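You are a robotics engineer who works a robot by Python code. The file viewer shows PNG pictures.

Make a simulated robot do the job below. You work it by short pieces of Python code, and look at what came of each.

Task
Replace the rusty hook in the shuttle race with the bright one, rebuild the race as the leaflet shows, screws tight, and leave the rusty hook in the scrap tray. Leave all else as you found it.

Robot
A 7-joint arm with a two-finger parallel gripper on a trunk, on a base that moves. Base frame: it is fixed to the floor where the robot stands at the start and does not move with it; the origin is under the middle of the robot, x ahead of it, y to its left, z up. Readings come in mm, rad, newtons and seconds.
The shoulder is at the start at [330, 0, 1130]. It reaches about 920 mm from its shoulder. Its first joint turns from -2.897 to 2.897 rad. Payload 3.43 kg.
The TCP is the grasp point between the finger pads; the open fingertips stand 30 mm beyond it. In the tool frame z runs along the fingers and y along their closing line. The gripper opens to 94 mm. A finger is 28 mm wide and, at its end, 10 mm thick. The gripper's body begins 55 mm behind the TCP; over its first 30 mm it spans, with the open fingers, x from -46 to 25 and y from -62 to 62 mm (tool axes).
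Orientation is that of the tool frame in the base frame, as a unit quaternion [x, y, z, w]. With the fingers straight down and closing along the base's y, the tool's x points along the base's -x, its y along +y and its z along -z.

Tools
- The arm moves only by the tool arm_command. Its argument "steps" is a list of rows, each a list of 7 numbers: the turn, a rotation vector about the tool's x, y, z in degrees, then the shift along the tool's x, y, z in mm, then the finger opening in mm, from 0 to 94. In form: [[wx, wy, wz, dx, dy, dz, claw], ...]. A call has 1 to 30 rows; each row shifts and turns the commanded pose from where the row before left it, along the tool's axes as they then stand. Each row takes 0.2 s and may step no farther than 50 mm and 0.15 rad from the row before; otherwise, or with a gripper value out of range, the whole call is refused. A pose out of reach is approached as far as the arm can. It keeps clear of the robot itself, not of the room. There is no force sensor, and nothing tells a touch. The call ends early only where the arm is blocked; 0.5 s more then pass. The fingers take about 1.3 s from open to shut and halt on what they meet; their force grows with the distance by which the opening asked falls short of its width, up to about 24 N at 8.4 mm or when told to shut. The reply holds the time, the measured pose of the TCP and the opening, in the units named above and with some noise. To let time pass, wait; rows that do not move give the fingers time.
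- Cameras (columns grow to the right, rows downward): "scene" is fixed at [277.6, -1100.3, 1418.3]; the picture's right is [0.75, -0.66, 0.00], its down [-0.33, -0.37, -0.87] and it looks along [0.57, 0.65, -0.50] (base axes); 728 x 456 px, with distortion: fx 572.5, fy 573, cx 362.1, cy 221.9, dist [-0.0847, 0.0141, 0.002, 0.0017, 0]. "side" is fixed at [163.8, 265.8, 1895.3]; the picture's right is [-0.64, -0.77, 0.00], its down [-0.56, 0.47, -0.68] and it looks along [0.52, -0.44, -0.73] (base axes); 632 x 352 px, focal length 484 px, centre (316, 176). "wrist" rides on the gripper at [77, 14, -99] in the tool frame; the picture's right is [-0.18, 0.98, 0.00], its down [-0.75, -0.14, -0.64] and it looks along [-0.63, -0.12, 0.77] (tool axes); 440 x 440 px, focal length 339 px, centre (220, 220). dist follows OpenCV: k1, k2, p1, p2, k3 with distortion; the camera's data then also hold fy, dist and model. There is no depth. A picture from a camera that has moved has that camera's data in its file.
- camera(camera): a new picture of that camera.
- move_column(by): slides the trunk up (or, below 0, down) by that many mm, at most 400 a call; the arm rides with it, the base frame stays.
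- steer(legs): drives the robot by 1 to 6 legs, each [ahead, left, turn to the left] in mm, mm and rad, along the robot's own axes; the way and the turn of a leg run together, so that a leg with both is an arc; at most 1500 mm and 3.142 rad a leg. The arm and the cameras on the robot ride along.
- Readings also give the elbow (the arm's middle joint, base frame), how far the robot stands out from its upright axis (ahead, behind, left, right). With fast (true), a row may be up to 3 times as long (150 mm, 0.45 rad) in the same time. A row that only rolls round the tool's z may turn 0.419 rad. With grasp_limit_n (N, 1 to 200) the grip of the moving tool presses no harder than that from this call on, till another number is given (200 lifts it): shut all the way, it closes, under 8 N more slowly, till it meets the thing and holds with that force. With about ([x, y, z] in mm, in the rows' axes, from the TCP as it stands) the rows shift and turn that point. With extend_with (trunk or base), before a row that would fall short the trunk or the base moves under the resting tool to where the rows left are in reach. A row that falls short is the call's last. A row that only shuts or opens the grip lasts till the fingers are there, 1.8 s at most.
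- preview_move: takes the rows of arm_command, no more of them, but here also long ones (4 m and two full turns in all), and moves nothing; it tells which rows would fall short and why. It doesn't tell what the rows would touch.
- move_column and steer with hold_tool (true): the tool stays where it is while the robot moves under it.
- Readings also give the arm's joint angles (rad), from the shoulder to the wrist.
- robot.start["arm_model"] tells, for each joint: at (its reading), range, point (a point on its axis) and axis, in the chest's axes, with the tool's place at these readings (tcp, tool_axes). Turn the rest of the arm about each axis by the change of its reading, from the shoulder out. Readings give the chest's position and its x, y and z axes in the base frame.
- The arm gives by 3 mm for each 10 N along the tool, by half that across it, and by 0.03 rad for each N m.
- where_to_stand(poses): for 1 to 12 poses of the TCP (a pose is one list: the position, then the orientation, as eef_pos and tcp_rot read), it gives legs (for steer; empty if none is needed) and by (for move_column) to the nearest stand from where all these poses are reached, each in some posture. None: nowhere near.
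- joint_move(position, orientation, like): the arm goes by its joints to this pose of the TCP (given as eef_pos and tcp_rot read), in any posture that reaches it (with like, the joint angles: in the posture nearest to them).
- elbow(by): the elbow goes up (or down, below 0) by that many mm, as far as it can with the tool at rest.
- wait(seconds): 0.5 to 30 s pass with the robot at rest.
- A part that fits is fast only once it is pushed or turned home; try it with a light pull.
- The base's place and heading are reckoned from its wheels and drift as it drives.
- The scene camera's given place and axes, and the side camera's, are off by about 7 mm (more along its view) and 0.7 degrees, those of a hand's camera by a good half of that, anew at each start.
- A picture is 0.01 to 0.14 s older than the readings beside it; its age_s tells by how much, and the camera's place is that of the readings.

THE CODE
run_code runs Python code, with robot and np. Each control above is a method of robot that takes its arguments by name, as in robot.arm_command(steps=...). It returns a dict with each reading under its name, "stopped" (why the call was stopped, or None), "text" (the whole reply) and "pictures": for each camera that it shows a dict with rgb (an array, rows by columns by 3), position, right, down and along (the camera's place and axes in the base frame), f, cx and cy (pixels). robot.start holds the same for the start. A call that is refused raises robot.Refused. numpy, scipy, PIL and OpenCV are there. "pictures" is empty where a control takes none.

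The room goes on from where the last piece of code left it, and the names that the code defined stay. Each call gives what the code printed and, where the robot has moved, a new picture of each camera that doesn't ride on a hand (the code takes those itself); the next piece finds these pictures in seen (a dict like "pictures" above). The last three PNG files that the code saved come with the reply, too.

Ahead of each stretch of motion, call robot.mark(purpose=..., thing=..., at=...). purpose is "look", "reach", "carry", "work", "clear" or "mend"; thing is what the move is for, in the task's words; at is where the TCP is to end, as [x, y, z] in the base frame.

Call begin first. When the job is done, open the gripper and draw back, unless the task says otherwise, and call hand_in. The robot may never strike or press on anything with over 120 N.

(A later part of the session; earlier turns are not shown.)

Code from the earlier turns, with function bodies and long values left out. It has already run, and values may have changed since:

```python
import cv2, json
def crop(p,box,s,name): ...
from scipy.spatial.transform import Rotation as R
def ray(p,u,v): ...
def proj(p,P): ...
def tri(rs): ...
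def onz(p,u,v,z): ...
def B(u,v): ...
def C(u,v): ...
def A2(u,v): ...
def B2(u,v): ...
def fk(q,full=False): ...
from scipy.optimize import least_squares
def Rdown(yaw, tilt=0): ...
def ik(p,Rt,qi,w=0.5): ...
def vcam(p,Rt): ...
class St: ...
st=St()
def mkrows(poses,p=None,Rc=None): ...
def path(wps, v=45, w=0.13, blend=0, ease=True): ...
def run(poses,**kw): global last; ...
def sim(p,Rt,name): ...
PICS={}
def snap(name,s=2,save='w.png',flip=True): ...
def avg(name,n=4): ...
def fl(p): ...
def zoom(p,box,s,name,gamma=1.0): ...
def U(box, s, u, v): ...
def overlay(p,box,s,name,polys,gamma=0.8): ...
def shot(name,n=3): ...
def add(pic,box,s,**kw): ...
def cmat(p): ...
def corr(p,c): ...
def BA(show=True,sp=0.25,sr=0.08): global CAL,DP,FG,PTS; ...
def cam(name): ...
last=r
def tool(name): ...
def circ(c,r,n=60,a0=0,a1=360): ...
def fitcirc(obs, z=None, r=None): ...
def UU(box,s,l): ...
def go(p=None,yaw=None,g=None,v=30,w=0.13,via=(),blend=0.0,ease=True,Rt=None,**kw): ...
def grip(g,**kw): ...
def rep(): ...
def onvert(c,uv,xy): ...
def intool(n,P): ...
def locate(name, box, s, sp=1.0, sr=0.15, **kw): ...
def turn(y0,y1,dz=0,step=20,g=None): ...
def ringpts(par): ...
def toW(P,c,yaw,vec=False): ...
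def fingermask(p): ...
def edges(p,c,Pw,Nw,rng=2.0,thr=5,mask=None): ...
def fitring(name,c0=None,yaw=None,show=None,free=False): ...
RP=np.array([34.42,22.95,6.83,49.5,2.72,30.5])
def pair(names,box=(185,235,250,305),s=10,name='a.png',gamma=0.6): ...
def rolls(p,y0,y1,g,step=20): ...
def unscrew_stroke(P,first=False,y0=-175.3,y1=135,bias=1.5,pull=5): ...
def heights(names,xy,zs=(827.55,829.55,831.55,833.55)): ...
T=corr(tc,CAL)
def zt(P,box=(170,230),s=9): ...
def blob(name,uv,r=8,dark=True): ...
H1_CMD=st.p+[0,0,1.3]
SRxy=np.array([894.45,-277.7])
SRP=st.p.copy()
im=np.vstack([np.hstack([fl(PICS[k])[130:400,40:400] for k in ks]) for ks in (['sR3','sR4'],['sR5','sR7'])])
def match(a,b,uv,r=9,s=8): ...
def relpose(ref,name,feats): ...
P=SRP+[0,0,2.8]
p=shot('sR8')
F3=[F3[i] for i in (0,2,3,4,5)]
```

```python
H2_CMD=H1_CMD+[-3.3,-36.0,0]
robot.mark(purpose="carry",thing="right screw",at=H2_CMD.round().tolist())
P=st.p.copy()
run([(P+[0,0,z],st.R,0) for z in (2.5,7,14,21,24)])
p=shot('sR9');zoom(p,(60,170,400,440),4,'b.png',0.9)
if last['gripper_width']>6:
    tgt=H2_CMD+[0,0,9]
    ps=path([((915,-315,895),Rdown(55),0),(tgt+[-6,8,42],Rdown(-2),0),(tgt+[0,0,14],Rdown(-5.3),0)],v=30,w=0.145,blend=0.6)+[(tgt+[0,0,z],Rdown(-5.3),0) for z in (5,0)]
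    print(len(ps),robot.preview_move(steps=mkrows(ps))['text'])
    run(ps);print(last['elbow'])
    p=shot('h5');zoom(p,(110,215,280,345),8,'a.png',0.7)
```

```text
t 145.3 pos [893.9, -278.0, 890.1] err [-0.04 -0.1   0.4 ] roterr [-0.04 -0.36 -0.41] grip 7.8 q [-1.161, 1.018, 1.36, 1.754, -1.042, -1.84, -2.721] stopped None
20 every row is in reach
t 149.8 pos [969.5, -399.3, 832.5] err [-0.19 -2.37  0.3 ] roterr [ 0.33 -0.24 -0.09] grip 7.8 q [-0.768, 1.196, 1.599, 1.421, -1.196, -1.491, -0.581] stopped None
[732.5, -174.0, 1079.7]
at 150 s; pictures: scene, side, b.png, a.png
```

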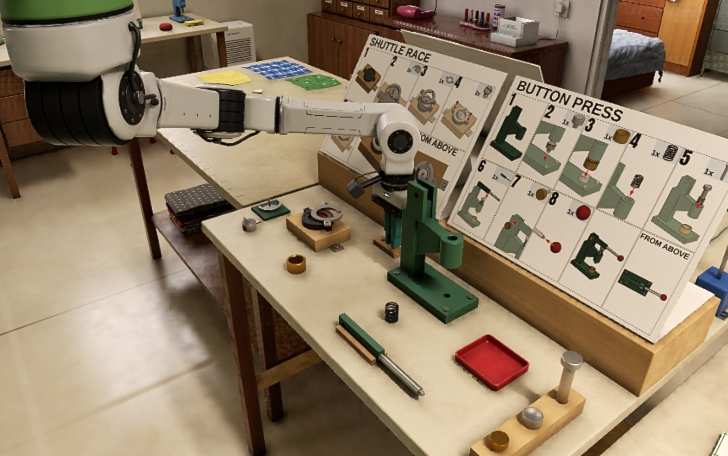

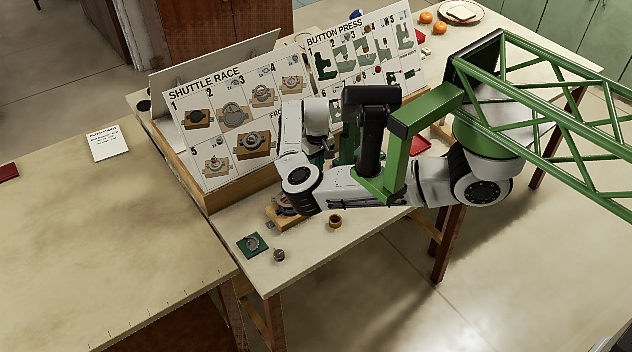

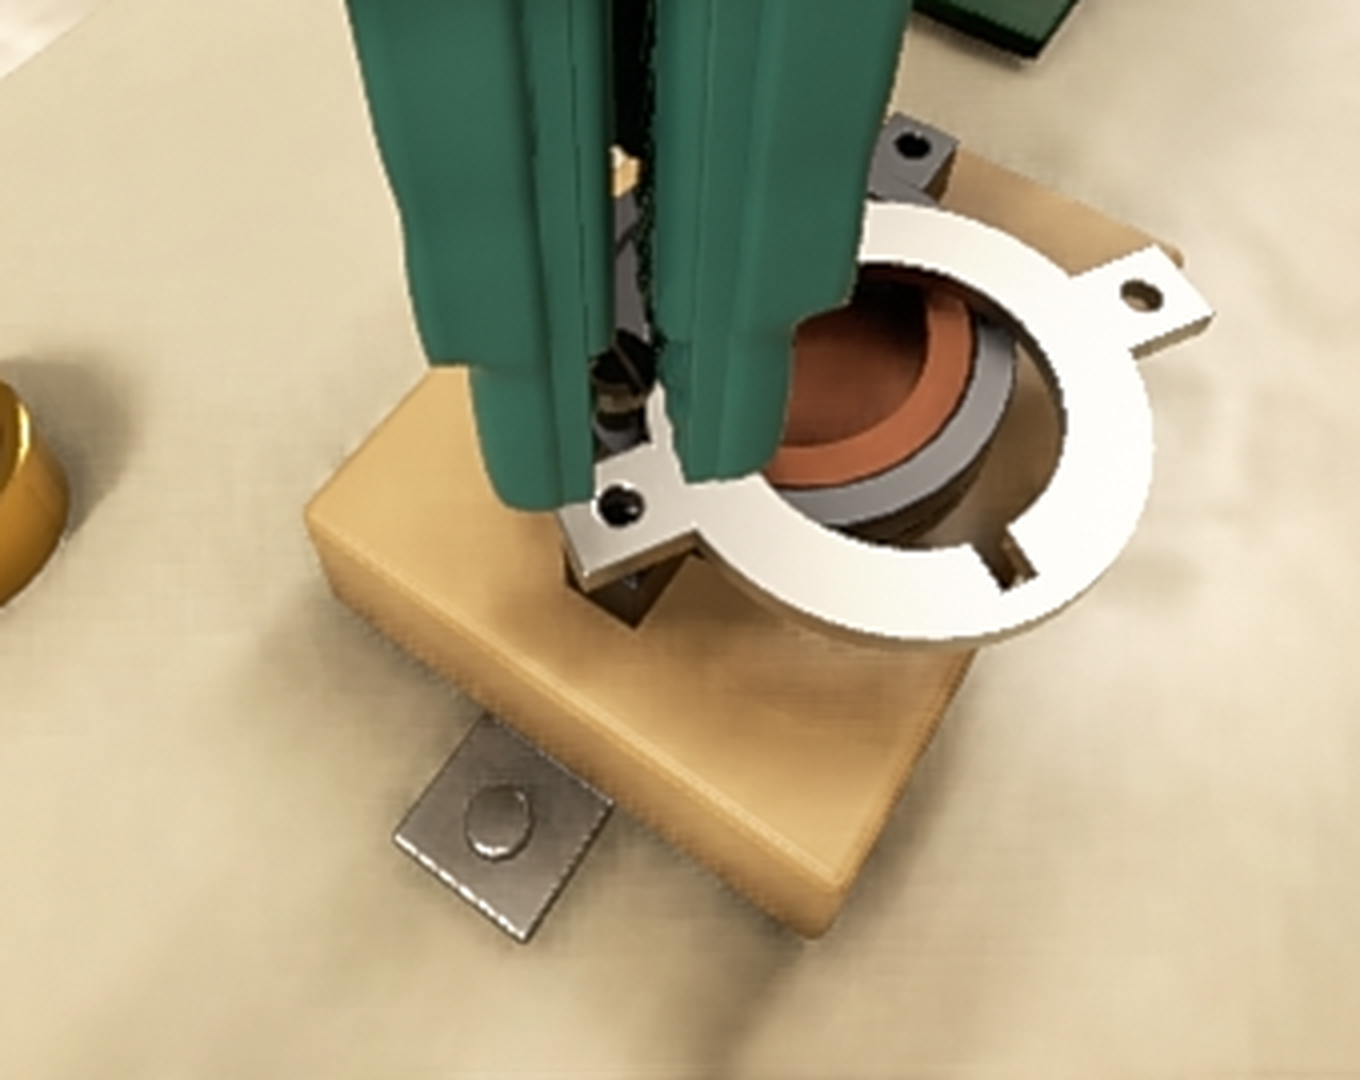

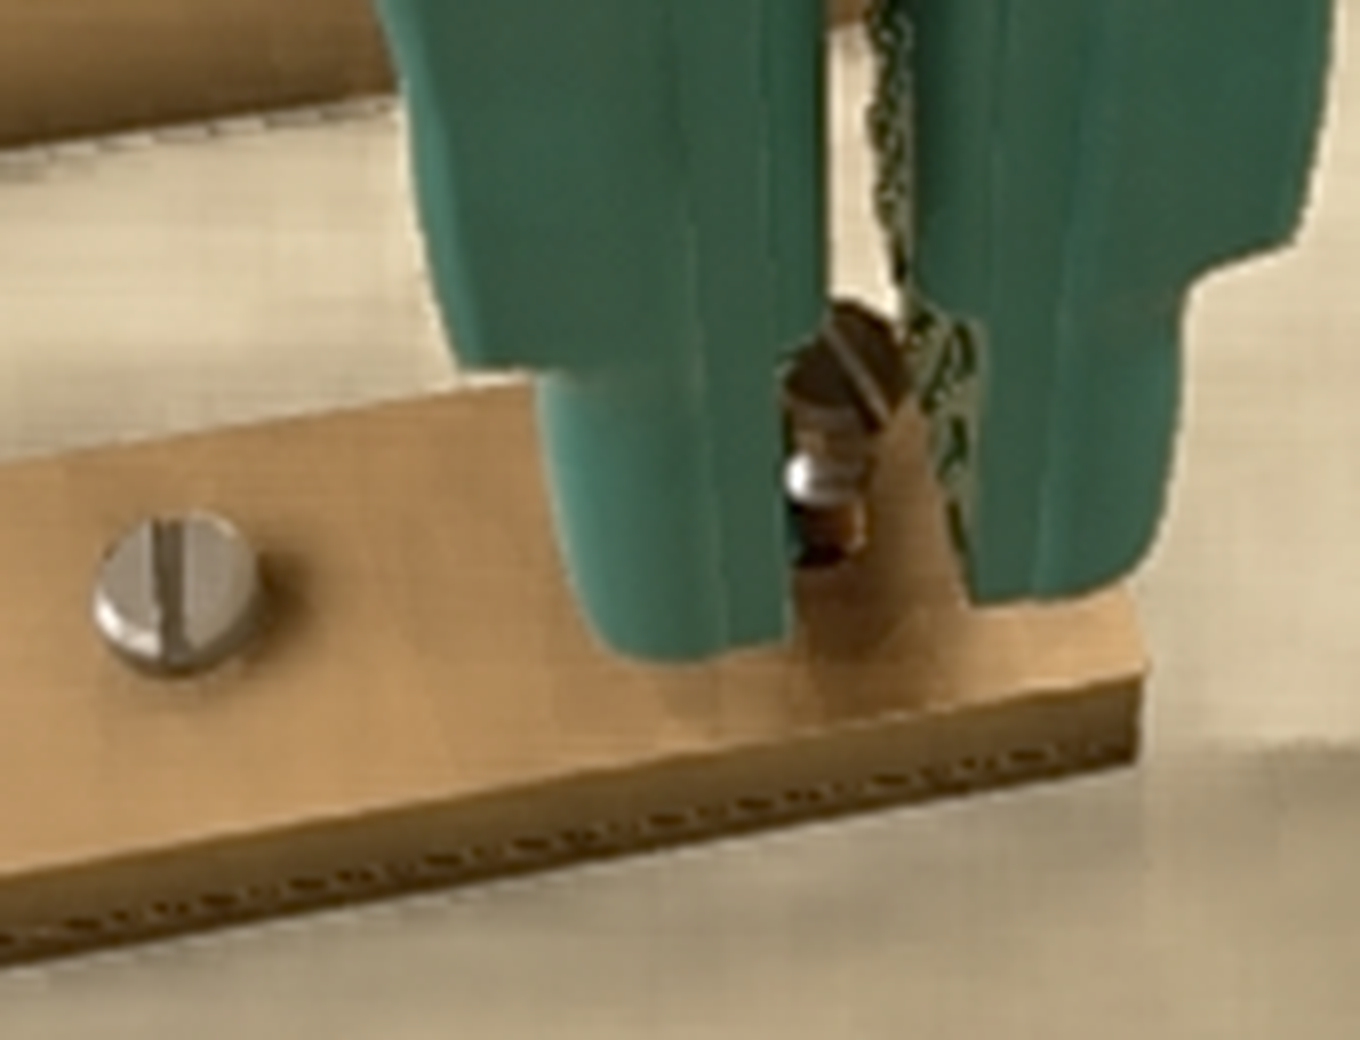

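```python
zoom(PICS['h5'],(70,255,270,350),7,'a.png',0.7)
def holder(name,cl,cr,L=69.87):
    from scipy.optimize import brentq
    z=brentq(lambda z:np.linalg.norm(onz(T,*cl,z)-onz(T,*cr,z))-L,10,120);a,b=onz(T,*cl,z),onz(T,*cr,z);e=(b-a)/L;n=np.array([e[1],-e[0],0]);n*=-np.sign(n[0])
    print('z',z,'H1',a+16.85*e+13.18*n,'H2',a+53.02*e+13.18*n)
for z in [41,42,43,44]: print(z,onz(T,*U((110,215),8,818,524),z),onz(T,*U((110,215),8,1146,672),z))
```

```text
41 [ 1.15  1.42 41.  ] [ 13.58 -15.02  41.  ]
42 [ 0.58  1.35 42.  ] [ 13.1  -15.21  42.  ]
43 [ 0.01  1.27 43.  ] [ 12.61 -15.41  43.  ]
44 [-0.56  1.19 44.  ] [ 12.13 -15.61  44.  ]
at 150 s; pictures: a.png
```

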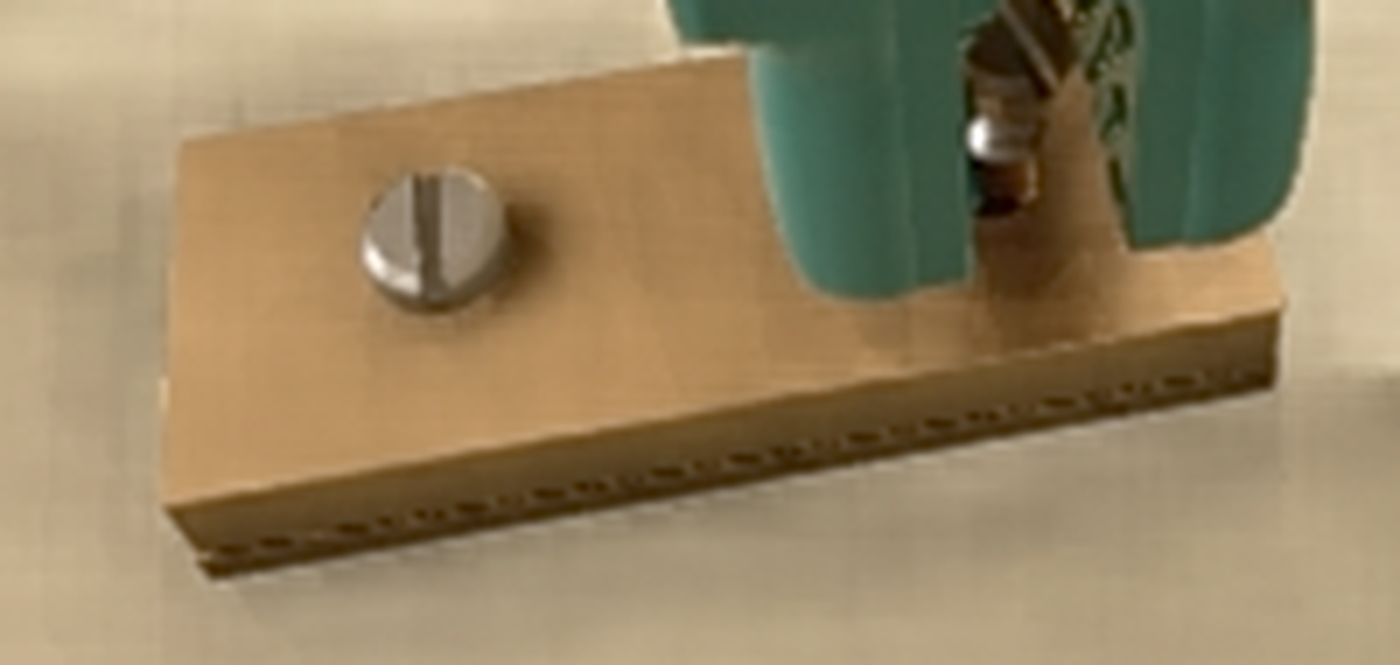

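```python
holder('h5',U((70,255),7,163,505),U((70,255),7,1283,306))
for z in [41,42,43]:
    uv=zt(circ([0,0,z],3.0),(110,215),8);print(z,uv[uv[:,1].argmax()],uv[:,0].max())
pair(['h2','h5'],box=(195,245,240,300),s=14,gamma=0.5)
```

```text
z 42.19544607319846 H1 [ 0.38 37.89 42.2 ] H2 [-0.09  1.72 42.2 ]
41 [836.59 548.71] 890.5615298400437
42 [836.77 557.37] 890.4792063651598
43 [836.95 565.95] 890.3976752574497
at 150 s; pictures: a.png
```

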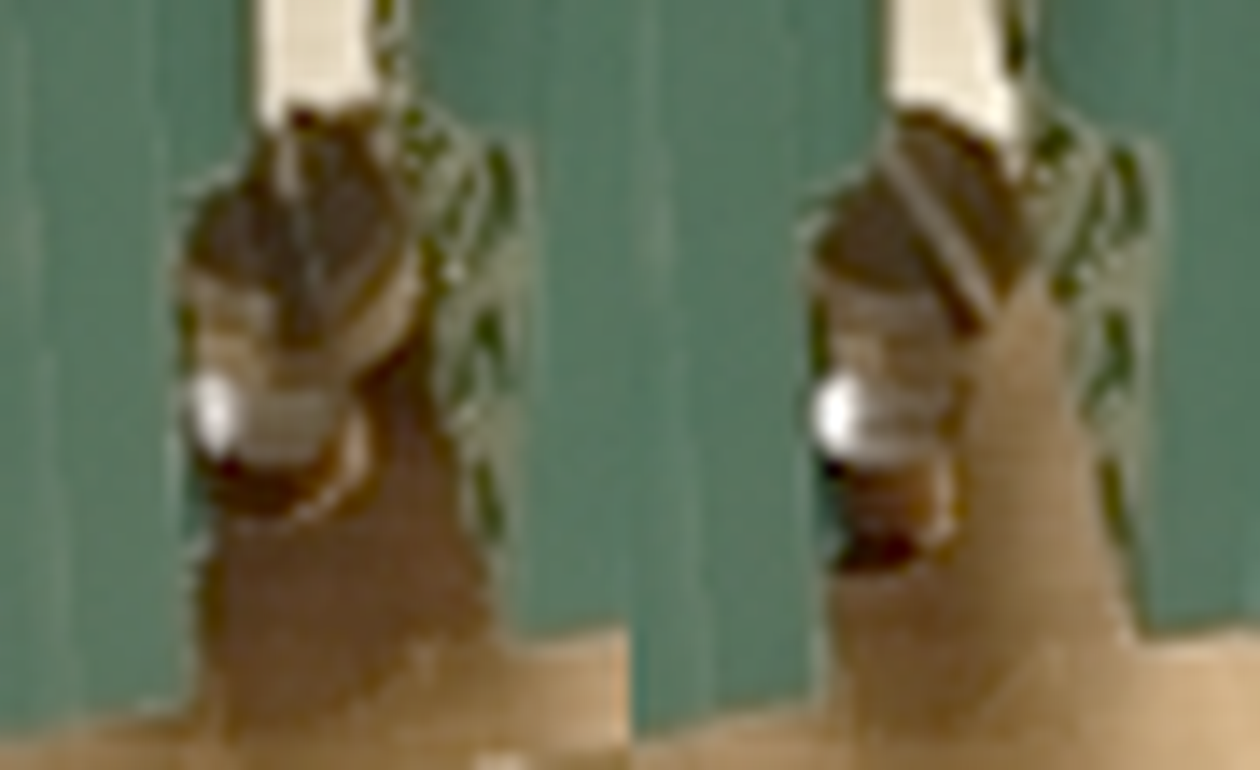

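```python
tgt=st.p+st.R.apply([0.1,1.55,2.6])
run([(tgt,st.R,0),(tgt,st.R,0)])
p=shot('h6');zoom(p,(70,245,270,340),7,'b.png',0.7)
ms=[match('h5','h6',uv,r=6) for uv in (U((70,255),7,163,505),U((70,255),7,1283,306))];print(ms)
holder('h6',ms[0][0],ms[1][0])
pair(['h2','h6'],box=(195,245,240,300),s=14,gamma=0.5)
```

```text
t 150.6 pos [969.7, -397.7, 829.0] err [-0.03 -2.32 -0.6 ] roterr [ 0.11 -0.01 -0.43] grip 7.8 q [-0.771, 1.192, 1.599, 1.412, -1.197, -1.487, -0.564] stopped None
[(array([343.21, 115.86]), np.float32(0.9820511)), (array([181.21, 145.04]), np.float32(0.978801))]
z 39.25322774671328 H1 [ 0.65 35.68 39.25] H2 [ 0.05 -0.48 39.25]
at 151 s; pictures: scene, side, b.png, a.png
```

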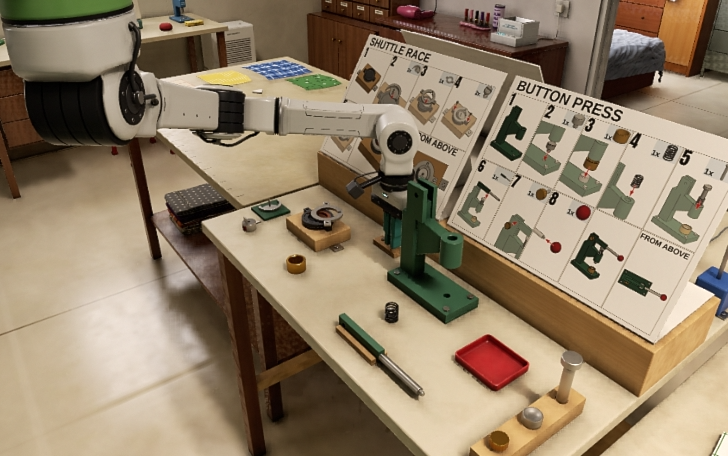

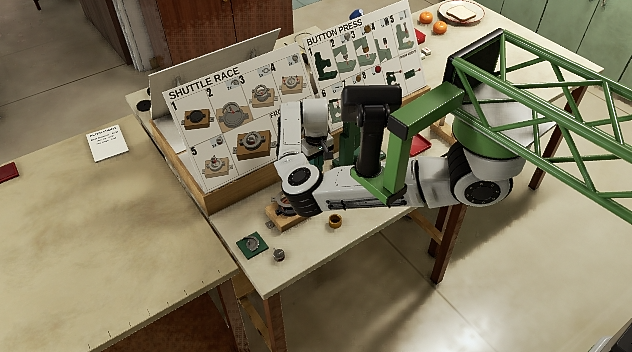

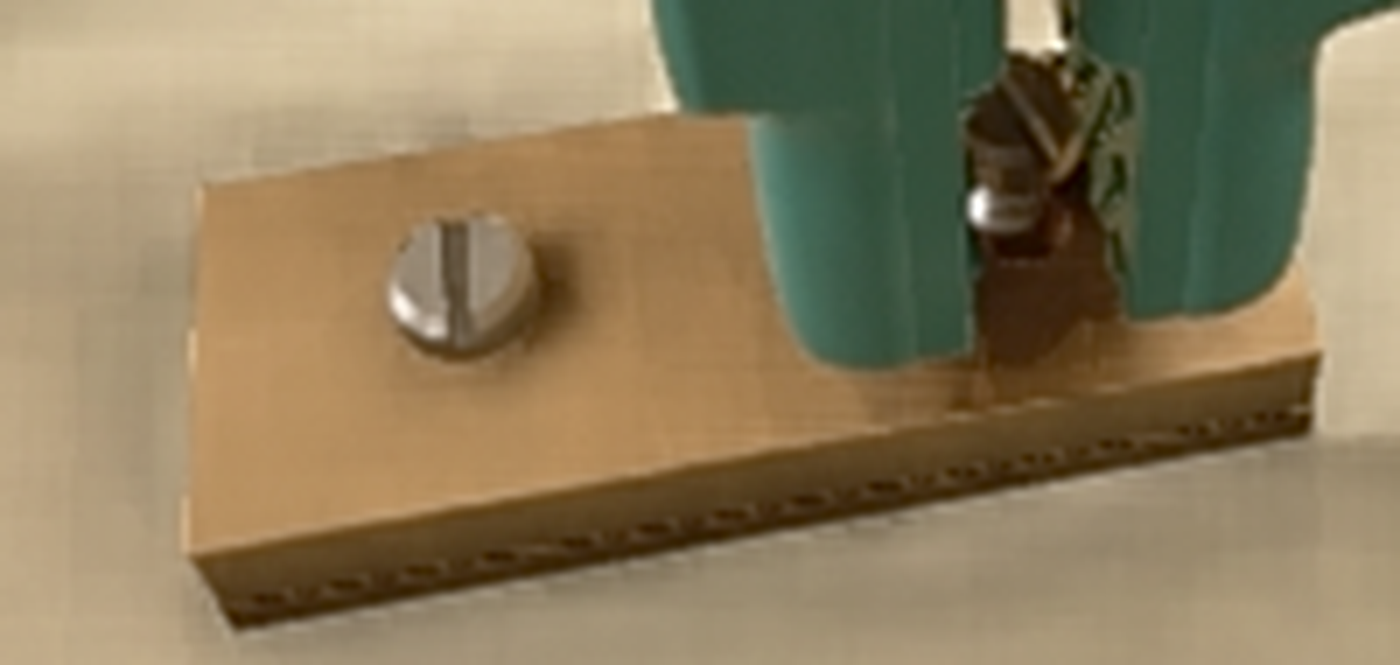

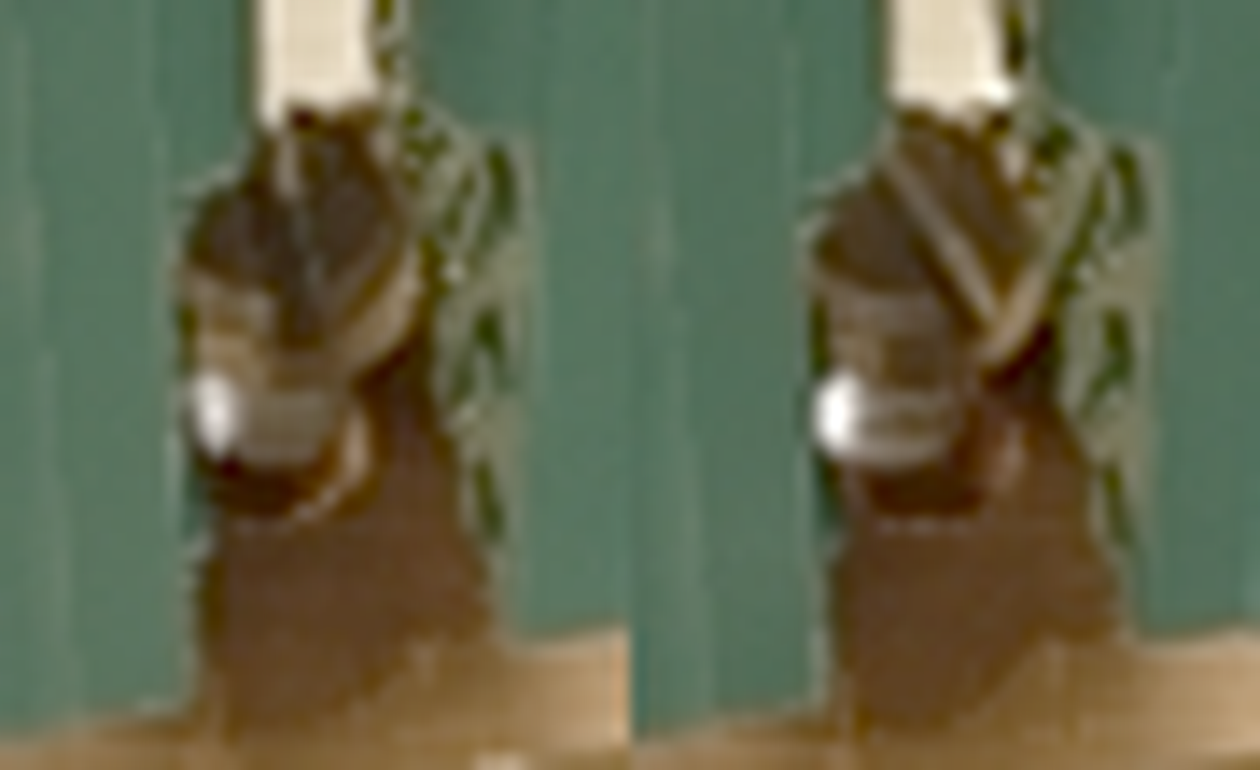

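```python
tgt=st.p+st.R.apply([0.1,-0.75,0])
run([(tgt+[0,0,-z],st.R,0) for z in (0.6,2.2,4.5,7.0)])
p=shot('h7');zoom(p,(60,235,280,330),6,'b.png',0.6)
ms=[match('h6','h7',m[0],r=6,s=14) for m in ms];print(ms)
holder('h7',ms[0][0],ms[1][0])
```

```text
t 151.7 pos [967.6, -397.1, 823.2] err [-1.96 -0.99  0.6 ] roterr [ 0.11 -0.01 -0.43] grip 7.8 q [-0.771, 1.18, 1.604, 1.408, -1.187, -1.48, -0.562] stopped None
[(array([349.21, 125.61]), np.float32(0.98047346)), (array([181.71, 154.54]), np.float32(0.8681172))]
z 32.41804066893474 H1 [-0.6  36.22 32.42] H2 [-1.06  0.05 32.42]
at 152 s; pictures: scene, side, b.png
```

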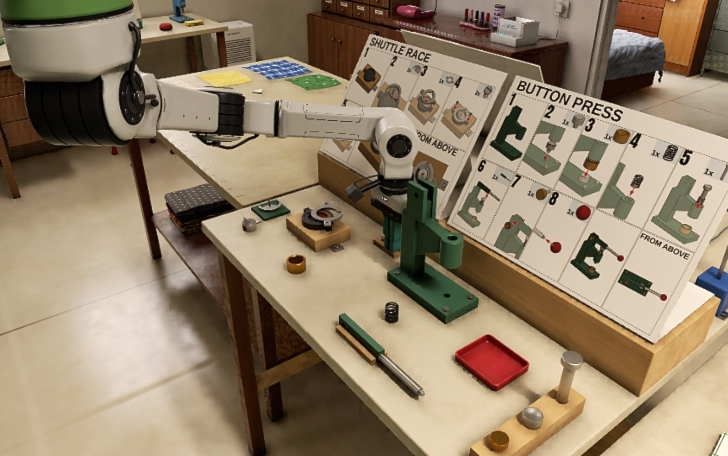

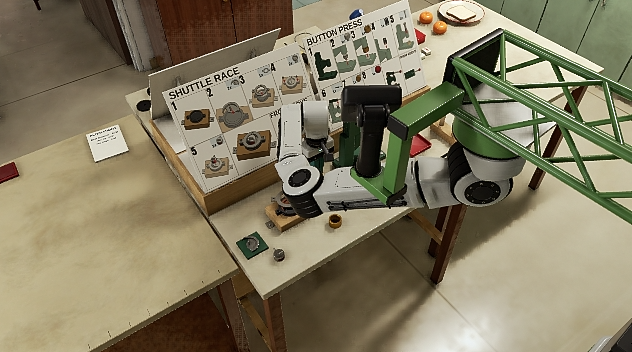

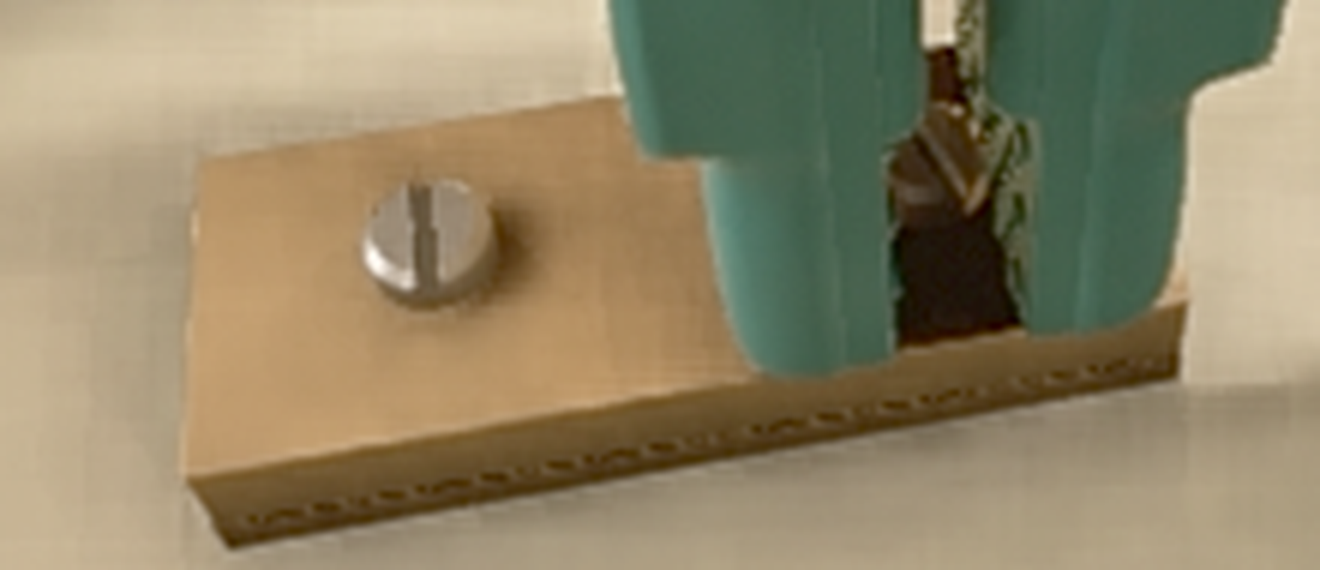

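```python
H2_CMD=st.p.copy()
robot.mark(purpose="clear",thing="right screw",at=(st.p+[0,0,22]).round().tolist())
grip(16);p=shot('h8');zoom(p,(60,235,280,330),6,'b.png',0.6)
DP['sR9']=DP['sR8'].copy();c=cam('sR9');print(tool('sR9')[0])
a=onz(c,*U((60,170),4,620,505),827.55);b=onz(c,*U((60,170),4,1141,295),827.55);RC2=(a+b)/2;yaw2=-np.degrees(np.arctan2(*(b-a)[:2]));print(a,b,RC2,yaw2,np.linalg.norm(a-b))
print('race hole L',onz(c,*U((60,170),4,912,145),822.3))
tgt=np.array([RC2[0]-0.6,RC2[1]-0.6,873]);Y=yaw2-90
robot.mark(purpose="reach",thing="ring",at=[*tgt[:2].round().tolist(),854])
ps=path([(st.p+[0,0,22],st.R,16),((950,-355,882),Rdown(-15),24),((925,-280,888),Rdown(-85),65),(tgt+[0,-2,6],Rdown(Y+3),80),(tgt,Rdown(Y),80)],v=30,w=0.145,blend=0.6)
print(len(ps),robot.preview_move(steps=mkrows(ps))['text'])
run(ps);print(last['elbow'])
p=shot('g1');zoom(p,(20,140,420,440),3.3,'a.png',0.9)
```

```text
t 152.7 pos [968.1, -396.8, 823.1] err [-1.46 -0.69  0.5 ] roterr [ 0.11 -0.01 -0.43] grip 16.0 q [-0.771, 1.182, 1.604, 1.408, -1.189, -1.48, -0.562] stopped None
[ 893.43 -279.38  889.33]
[ 892.87 -278.31  827.55] [ 941.57 -212.05  827.55] [ 917.22 -245.18  827.55] -36.310820783230376 82.2314351894401
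race hole L [ 900.49 -196.37  822.3 ]
18 every row is in reach
t 156.8 pos [916.0, -245.7, 875.0] err [-0.62  0.08  2.  ] roterr [ 0.    0.   -0.61] grip 80.1 q [-1.138, 1.396, 1.751, 1.592, -1.389, -1.396, 1.73] stopped None
[643.6, -70.6, 1141.8]
at 157 s; pictures: scene, side, b.png, a.png
```

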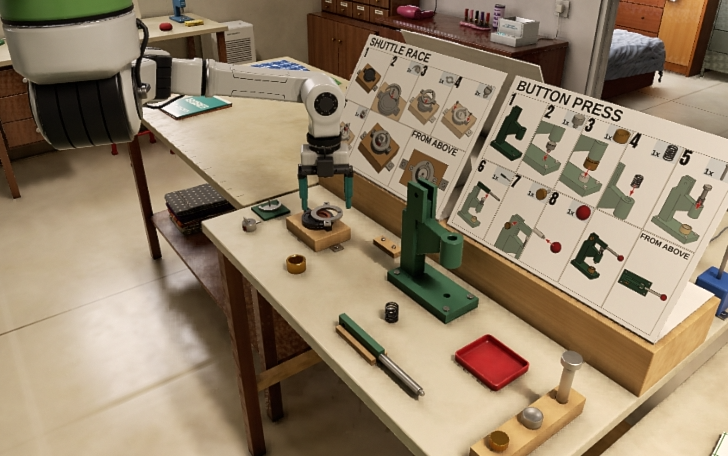

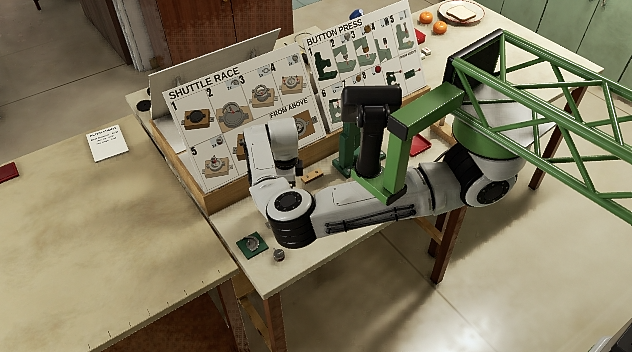

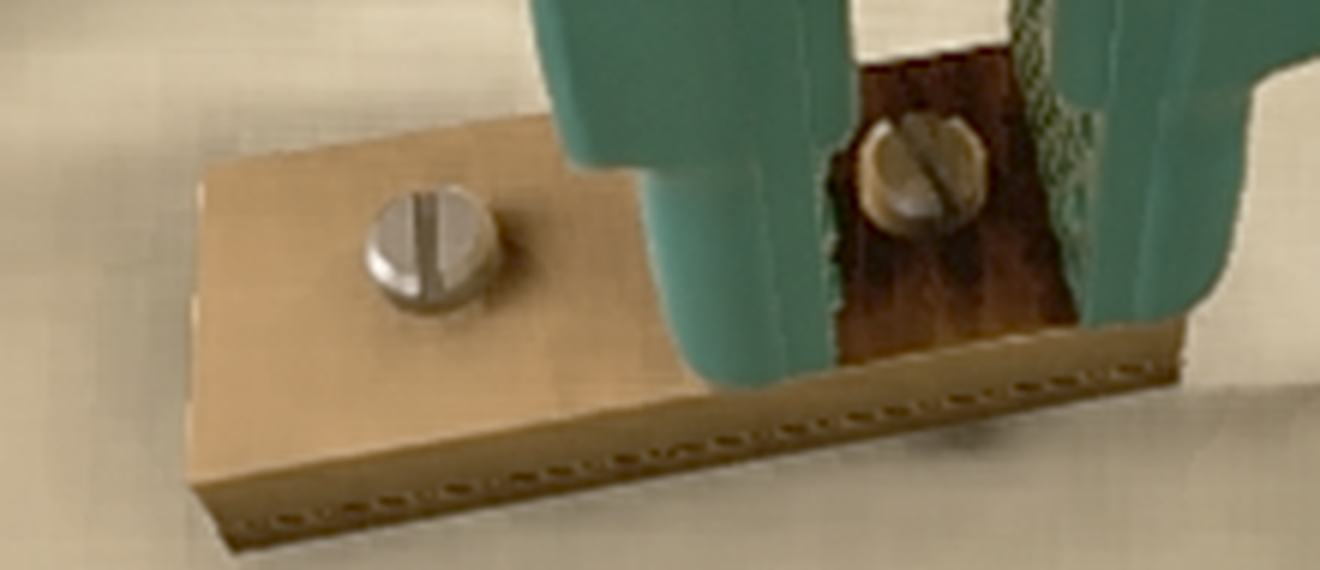

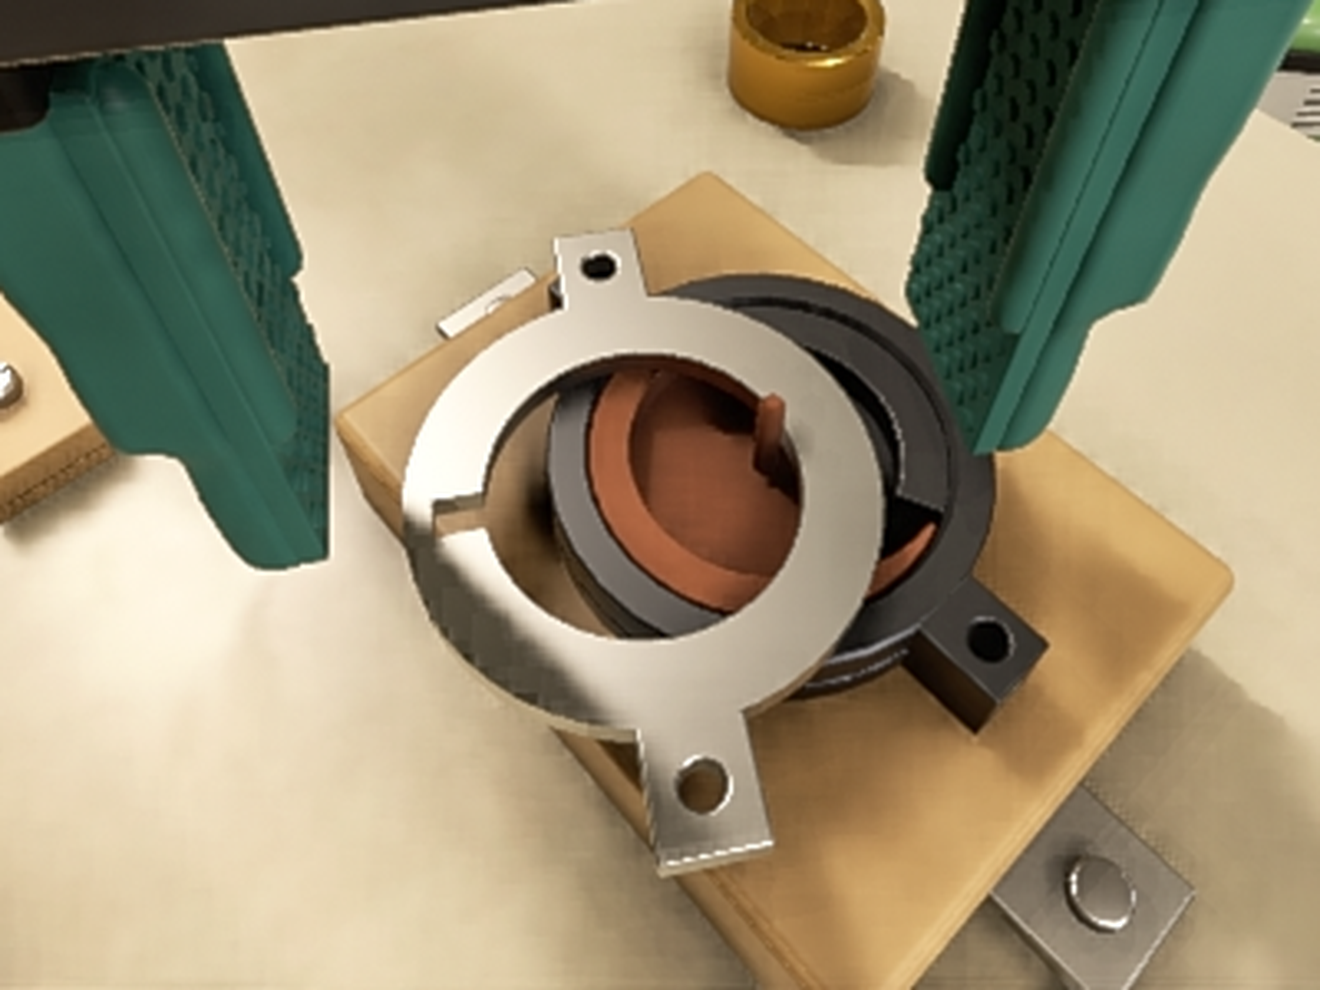

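```python
def fitobj(name,P,N,c0,yaw,tilt=0.3,rngs=(5,3,1.5,1.2),show=None,box=(20,140,420,440),s=3.3,mask=None,zsd=3,gamma=0.8):
    # fit x,y,z,rx,ry,yaw of a rigid edge model with the camera held
    p=PICS[name];c=cam(name);x=np.zeros(6);P=np.c_[P,np.zeros(len(P))] if P.shape[1]==2 else P;N=np.c_[N,np.zeros(len(N))] if N.shape[1]==2 else N
    def Rx(x): return R.from_rotvec(np.radians([x[3],x[4],0]))*R.from_euler('z',yaw+x[5],degrees=True)
    W=lambda x: Rx(x).apply(P)+c0+x[:3]
    for rng in rngs:
        e,n=edges(p,c,W(x),Rx(x).apply(N),rng,mask=mask);ok=~np.isnan(e[:,0])
        f=lambda x: np.r_[((proj(c,W(x))-e)*n).sum(1)[ok]/0.4,x/[5,5,zsd,tilt,tilt,10]]
        r=least_squares(f,x,loss='cauchy',f_scale=1.5);x=r.x
    tp,tR=tool(name);ct=tR.inv().apply(c0+x[:3]-tp);ex=tR.inv().apply(Rx(x).apply([1,0,0]));ez=tR.inv().apply(Rx(x).apply([0,0,-1]))
    print(name,'n',ok.sum(),'med',np.median(np.abs(r.fun[:ok.sum()])*0.4).round(2),'world',c0+x[:3],'yaw',round(yaw+x[5],2),'| tool',ct,'ang',round(np.degrees(np.arctan2(ex[1],ex[0])),2),'tilt',np.degrees(ez[:2]))
    if show: overlay(c,box,s,show,[(a[None],(255,0,0) if o else (0,0,255)) for a,o in zip(W(x),ok)],gamma)
    return c0+x[:3],yaw+x[5],ct
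RPP,RPN,_=ringpts(RP)
gc,gy,gt=fitobj('g1',RPP,RPN,RC2+[1,1,0],yaw2,show='a.png')
```

```text
g1 n 208 med 0.2 world [ 917.3  -244.48  827.01] yaw -36.68 | tool [ 1.24  0.27 46.85] ang 89.55 tilt [-0.08 -0.08]
at 157 s; pictures: a.png
```

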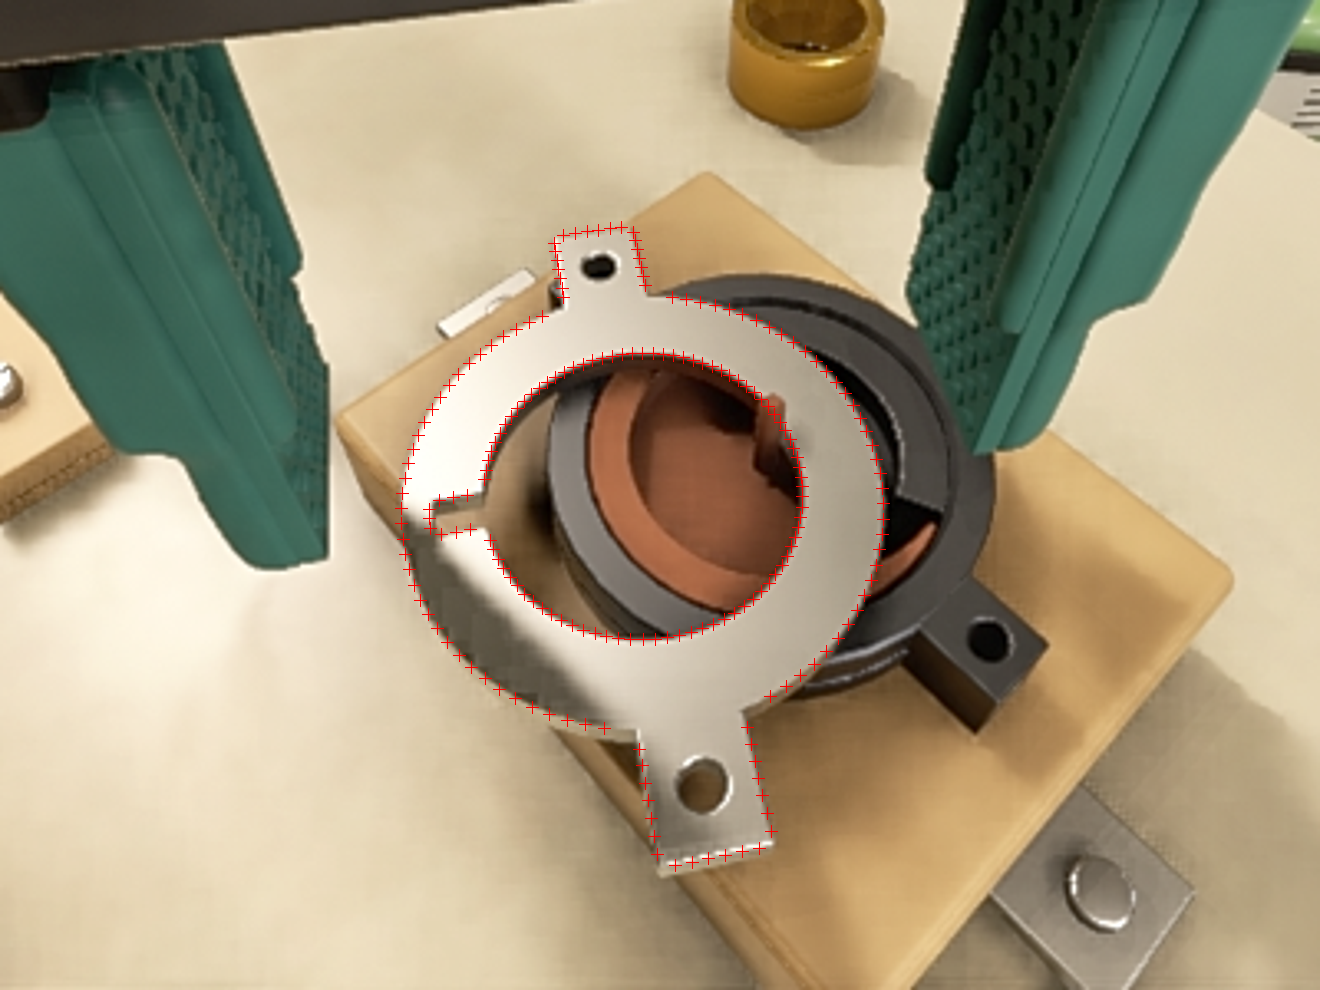

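```python
tgt=st.p+st.R.apply([1.2,0.3,19.0]);print(tgt)
run([(tgt+[0,0,z],st.R,g) for z,g in ((13,78),(5,76),(1,76),(0,76))])
p=shot('g2');fitobj('g2',RPP,RPN,gc,gy)
run([(tgt,st.R,58)])
p=shot('g3');fitobj('g3',RPP,RPN,gc,gy,show='a.png')
```

```text
[ 917.57 -244.99  854.  ]
t 157.7 pos [919.3, -245.2, 854.3] err [ 1.73 -0.21  0.3 ] roterr [ 0.    0.   -0.61] grip 76.0 q [-1.131, 1.367, 1.768, 1.562, -1.365, -1.377, 1.744] stopped None
g2 n 204 med 0.2 world [ 918.43 -243.63  828.03] yaw -36.62 | tool [-0.63 -0.24 27.65] ang 89.55 tilt [-0.21 -0.11]
t 158.7 pos [919.3, -245.0, 853.9] err [ 1.73 -0.01 -0.1 ] roterr [ 0.    0.   -0.61] grip 67.2 q [-1.131, 1.367, 1.768, 1.562, -1.363, -1.377, 1.745] stopped None
g3 n 186 med 0.2 world [ 918.58 -243.79  828.21] yaw -36.93 | tool [-0.87  0.08 27.09] ang 89.86 tilt [-0.06 -0.16]
at 159 s; pictures: scene, side, a.png
```

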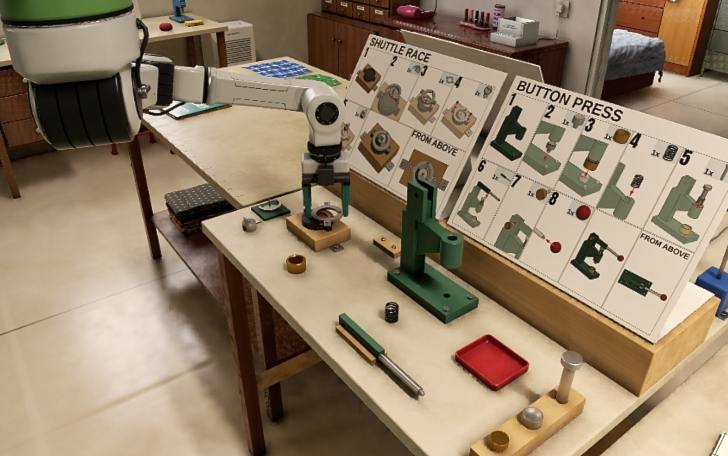

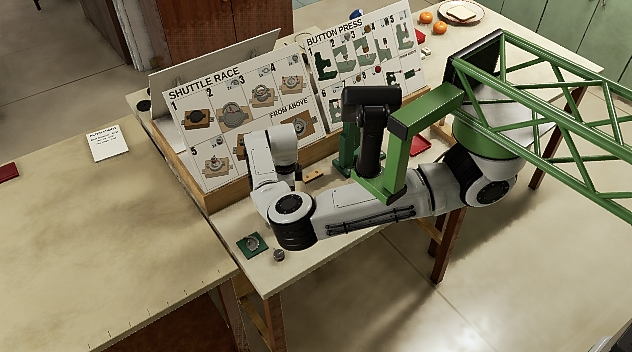

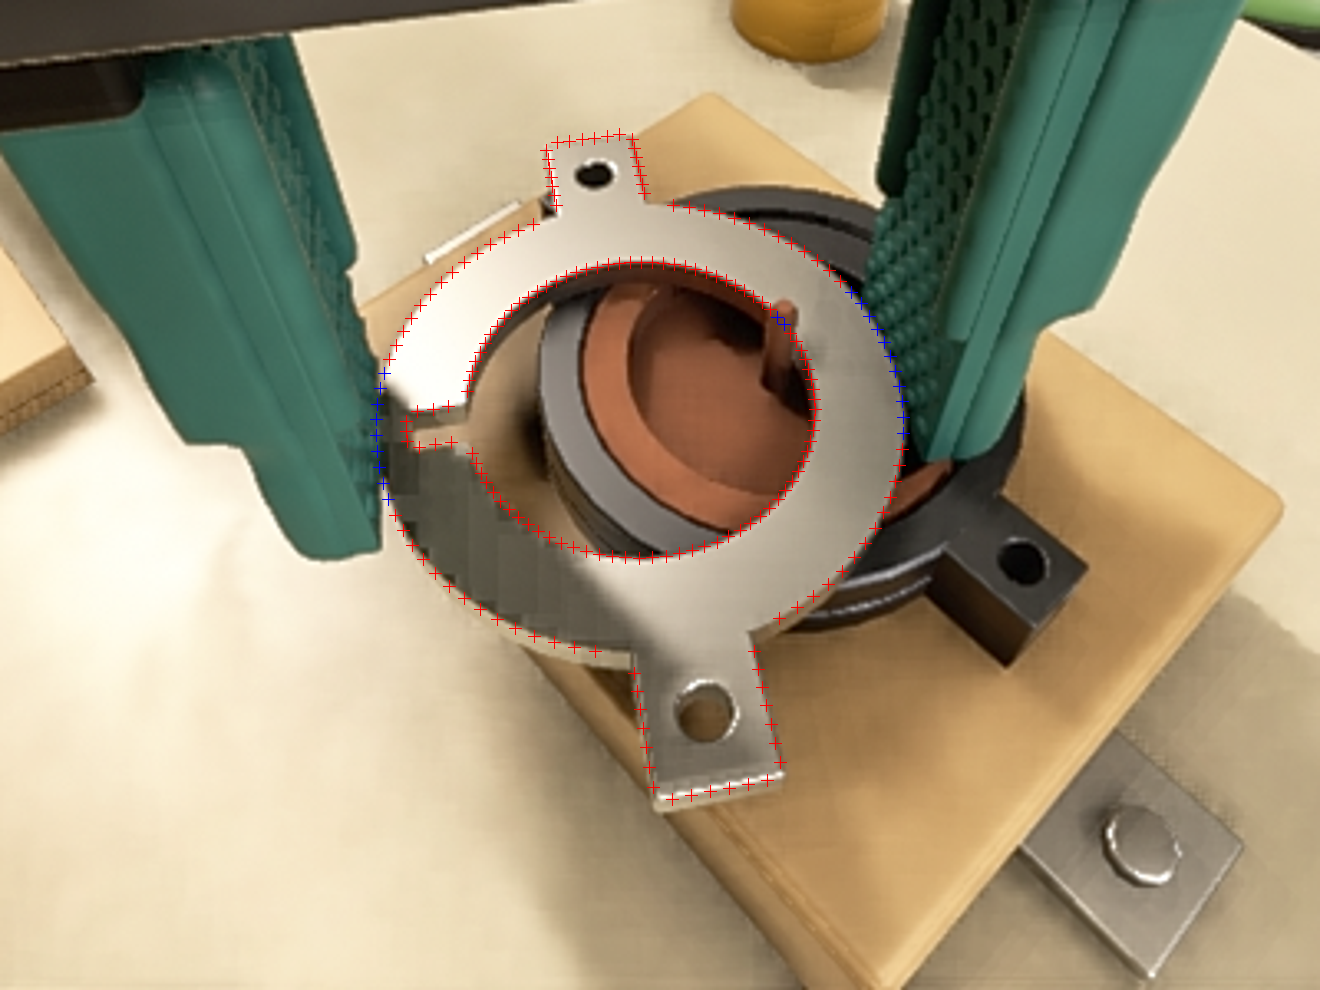

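```python
RPARK=np.array([785,-212,809.6])
robot.mark(purpose="carry",thing="ring",at=RPARK.round().tolist())
P=st.p.copy();ey=st.R.apply([0,1,0])
run([(P+[0,0,z]-ey*d,st.R,58) for z,d in ((2,0.7),(6,2),(14,4),(24,9),(30,14))])
p=shot('g4');c4,y4,t4=fitobj('g4',RPP,RPN,gc+[0,0,30]-ey*14,gy,show='a.png')
if abs(t4[2]-27.3)<1.5:
    ps=path([((830,-222,880),Rdown(-103),58),(RPARK+[0,0,45],Rdown(-95),58),(RPARK+[0,0,8],Rdown(-95),58)],v=28,blend=0.7)+[(RPARK+[0,0,z],Rdown(-95),58) for z in (3,0)]
    run(ps)
    p=shot('g5');c5,y5,t5=fitobj('g5',RPP,RPN,np.array([786,-212,784]),-5,show='b.png')
```

```text
t 160.2 pos [907.0, -237.1, 886.2] err [ 0.71 -0.4   2.2 ] roterr [ 0.    0.   -0.61] grip 67.2 q [-1.176, 1.407, 1.735, 1.628, -1.395, -1.419, 1.737] stopped None
g4 n 186 med 0.27 world [ 907.42 -235.73  858.56] yaw -36.97 | tool [-0.85  0.05 27.04] ang 90.02 tilt [ 0.05 -0.02]
t 162.4 pos [785.6, -211.9, 811.8] err [0.6 0.1 2.2] roterr [ 0.15 -0.17 -0.51] grip 67.2 q [-1.499, 1.278, 1.911, 1.89, -1.176, -1.354, 1.182] stopped None
g5 n 196 med 0.19 world [ 787.17 -210.59  784.18] yaw -5.1 | tool [-0.81  0.01 27.08] ang 89.61 tilt [-0.07  0.07]
at 162 s; pictures: scene, side, a.png, b.png
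```

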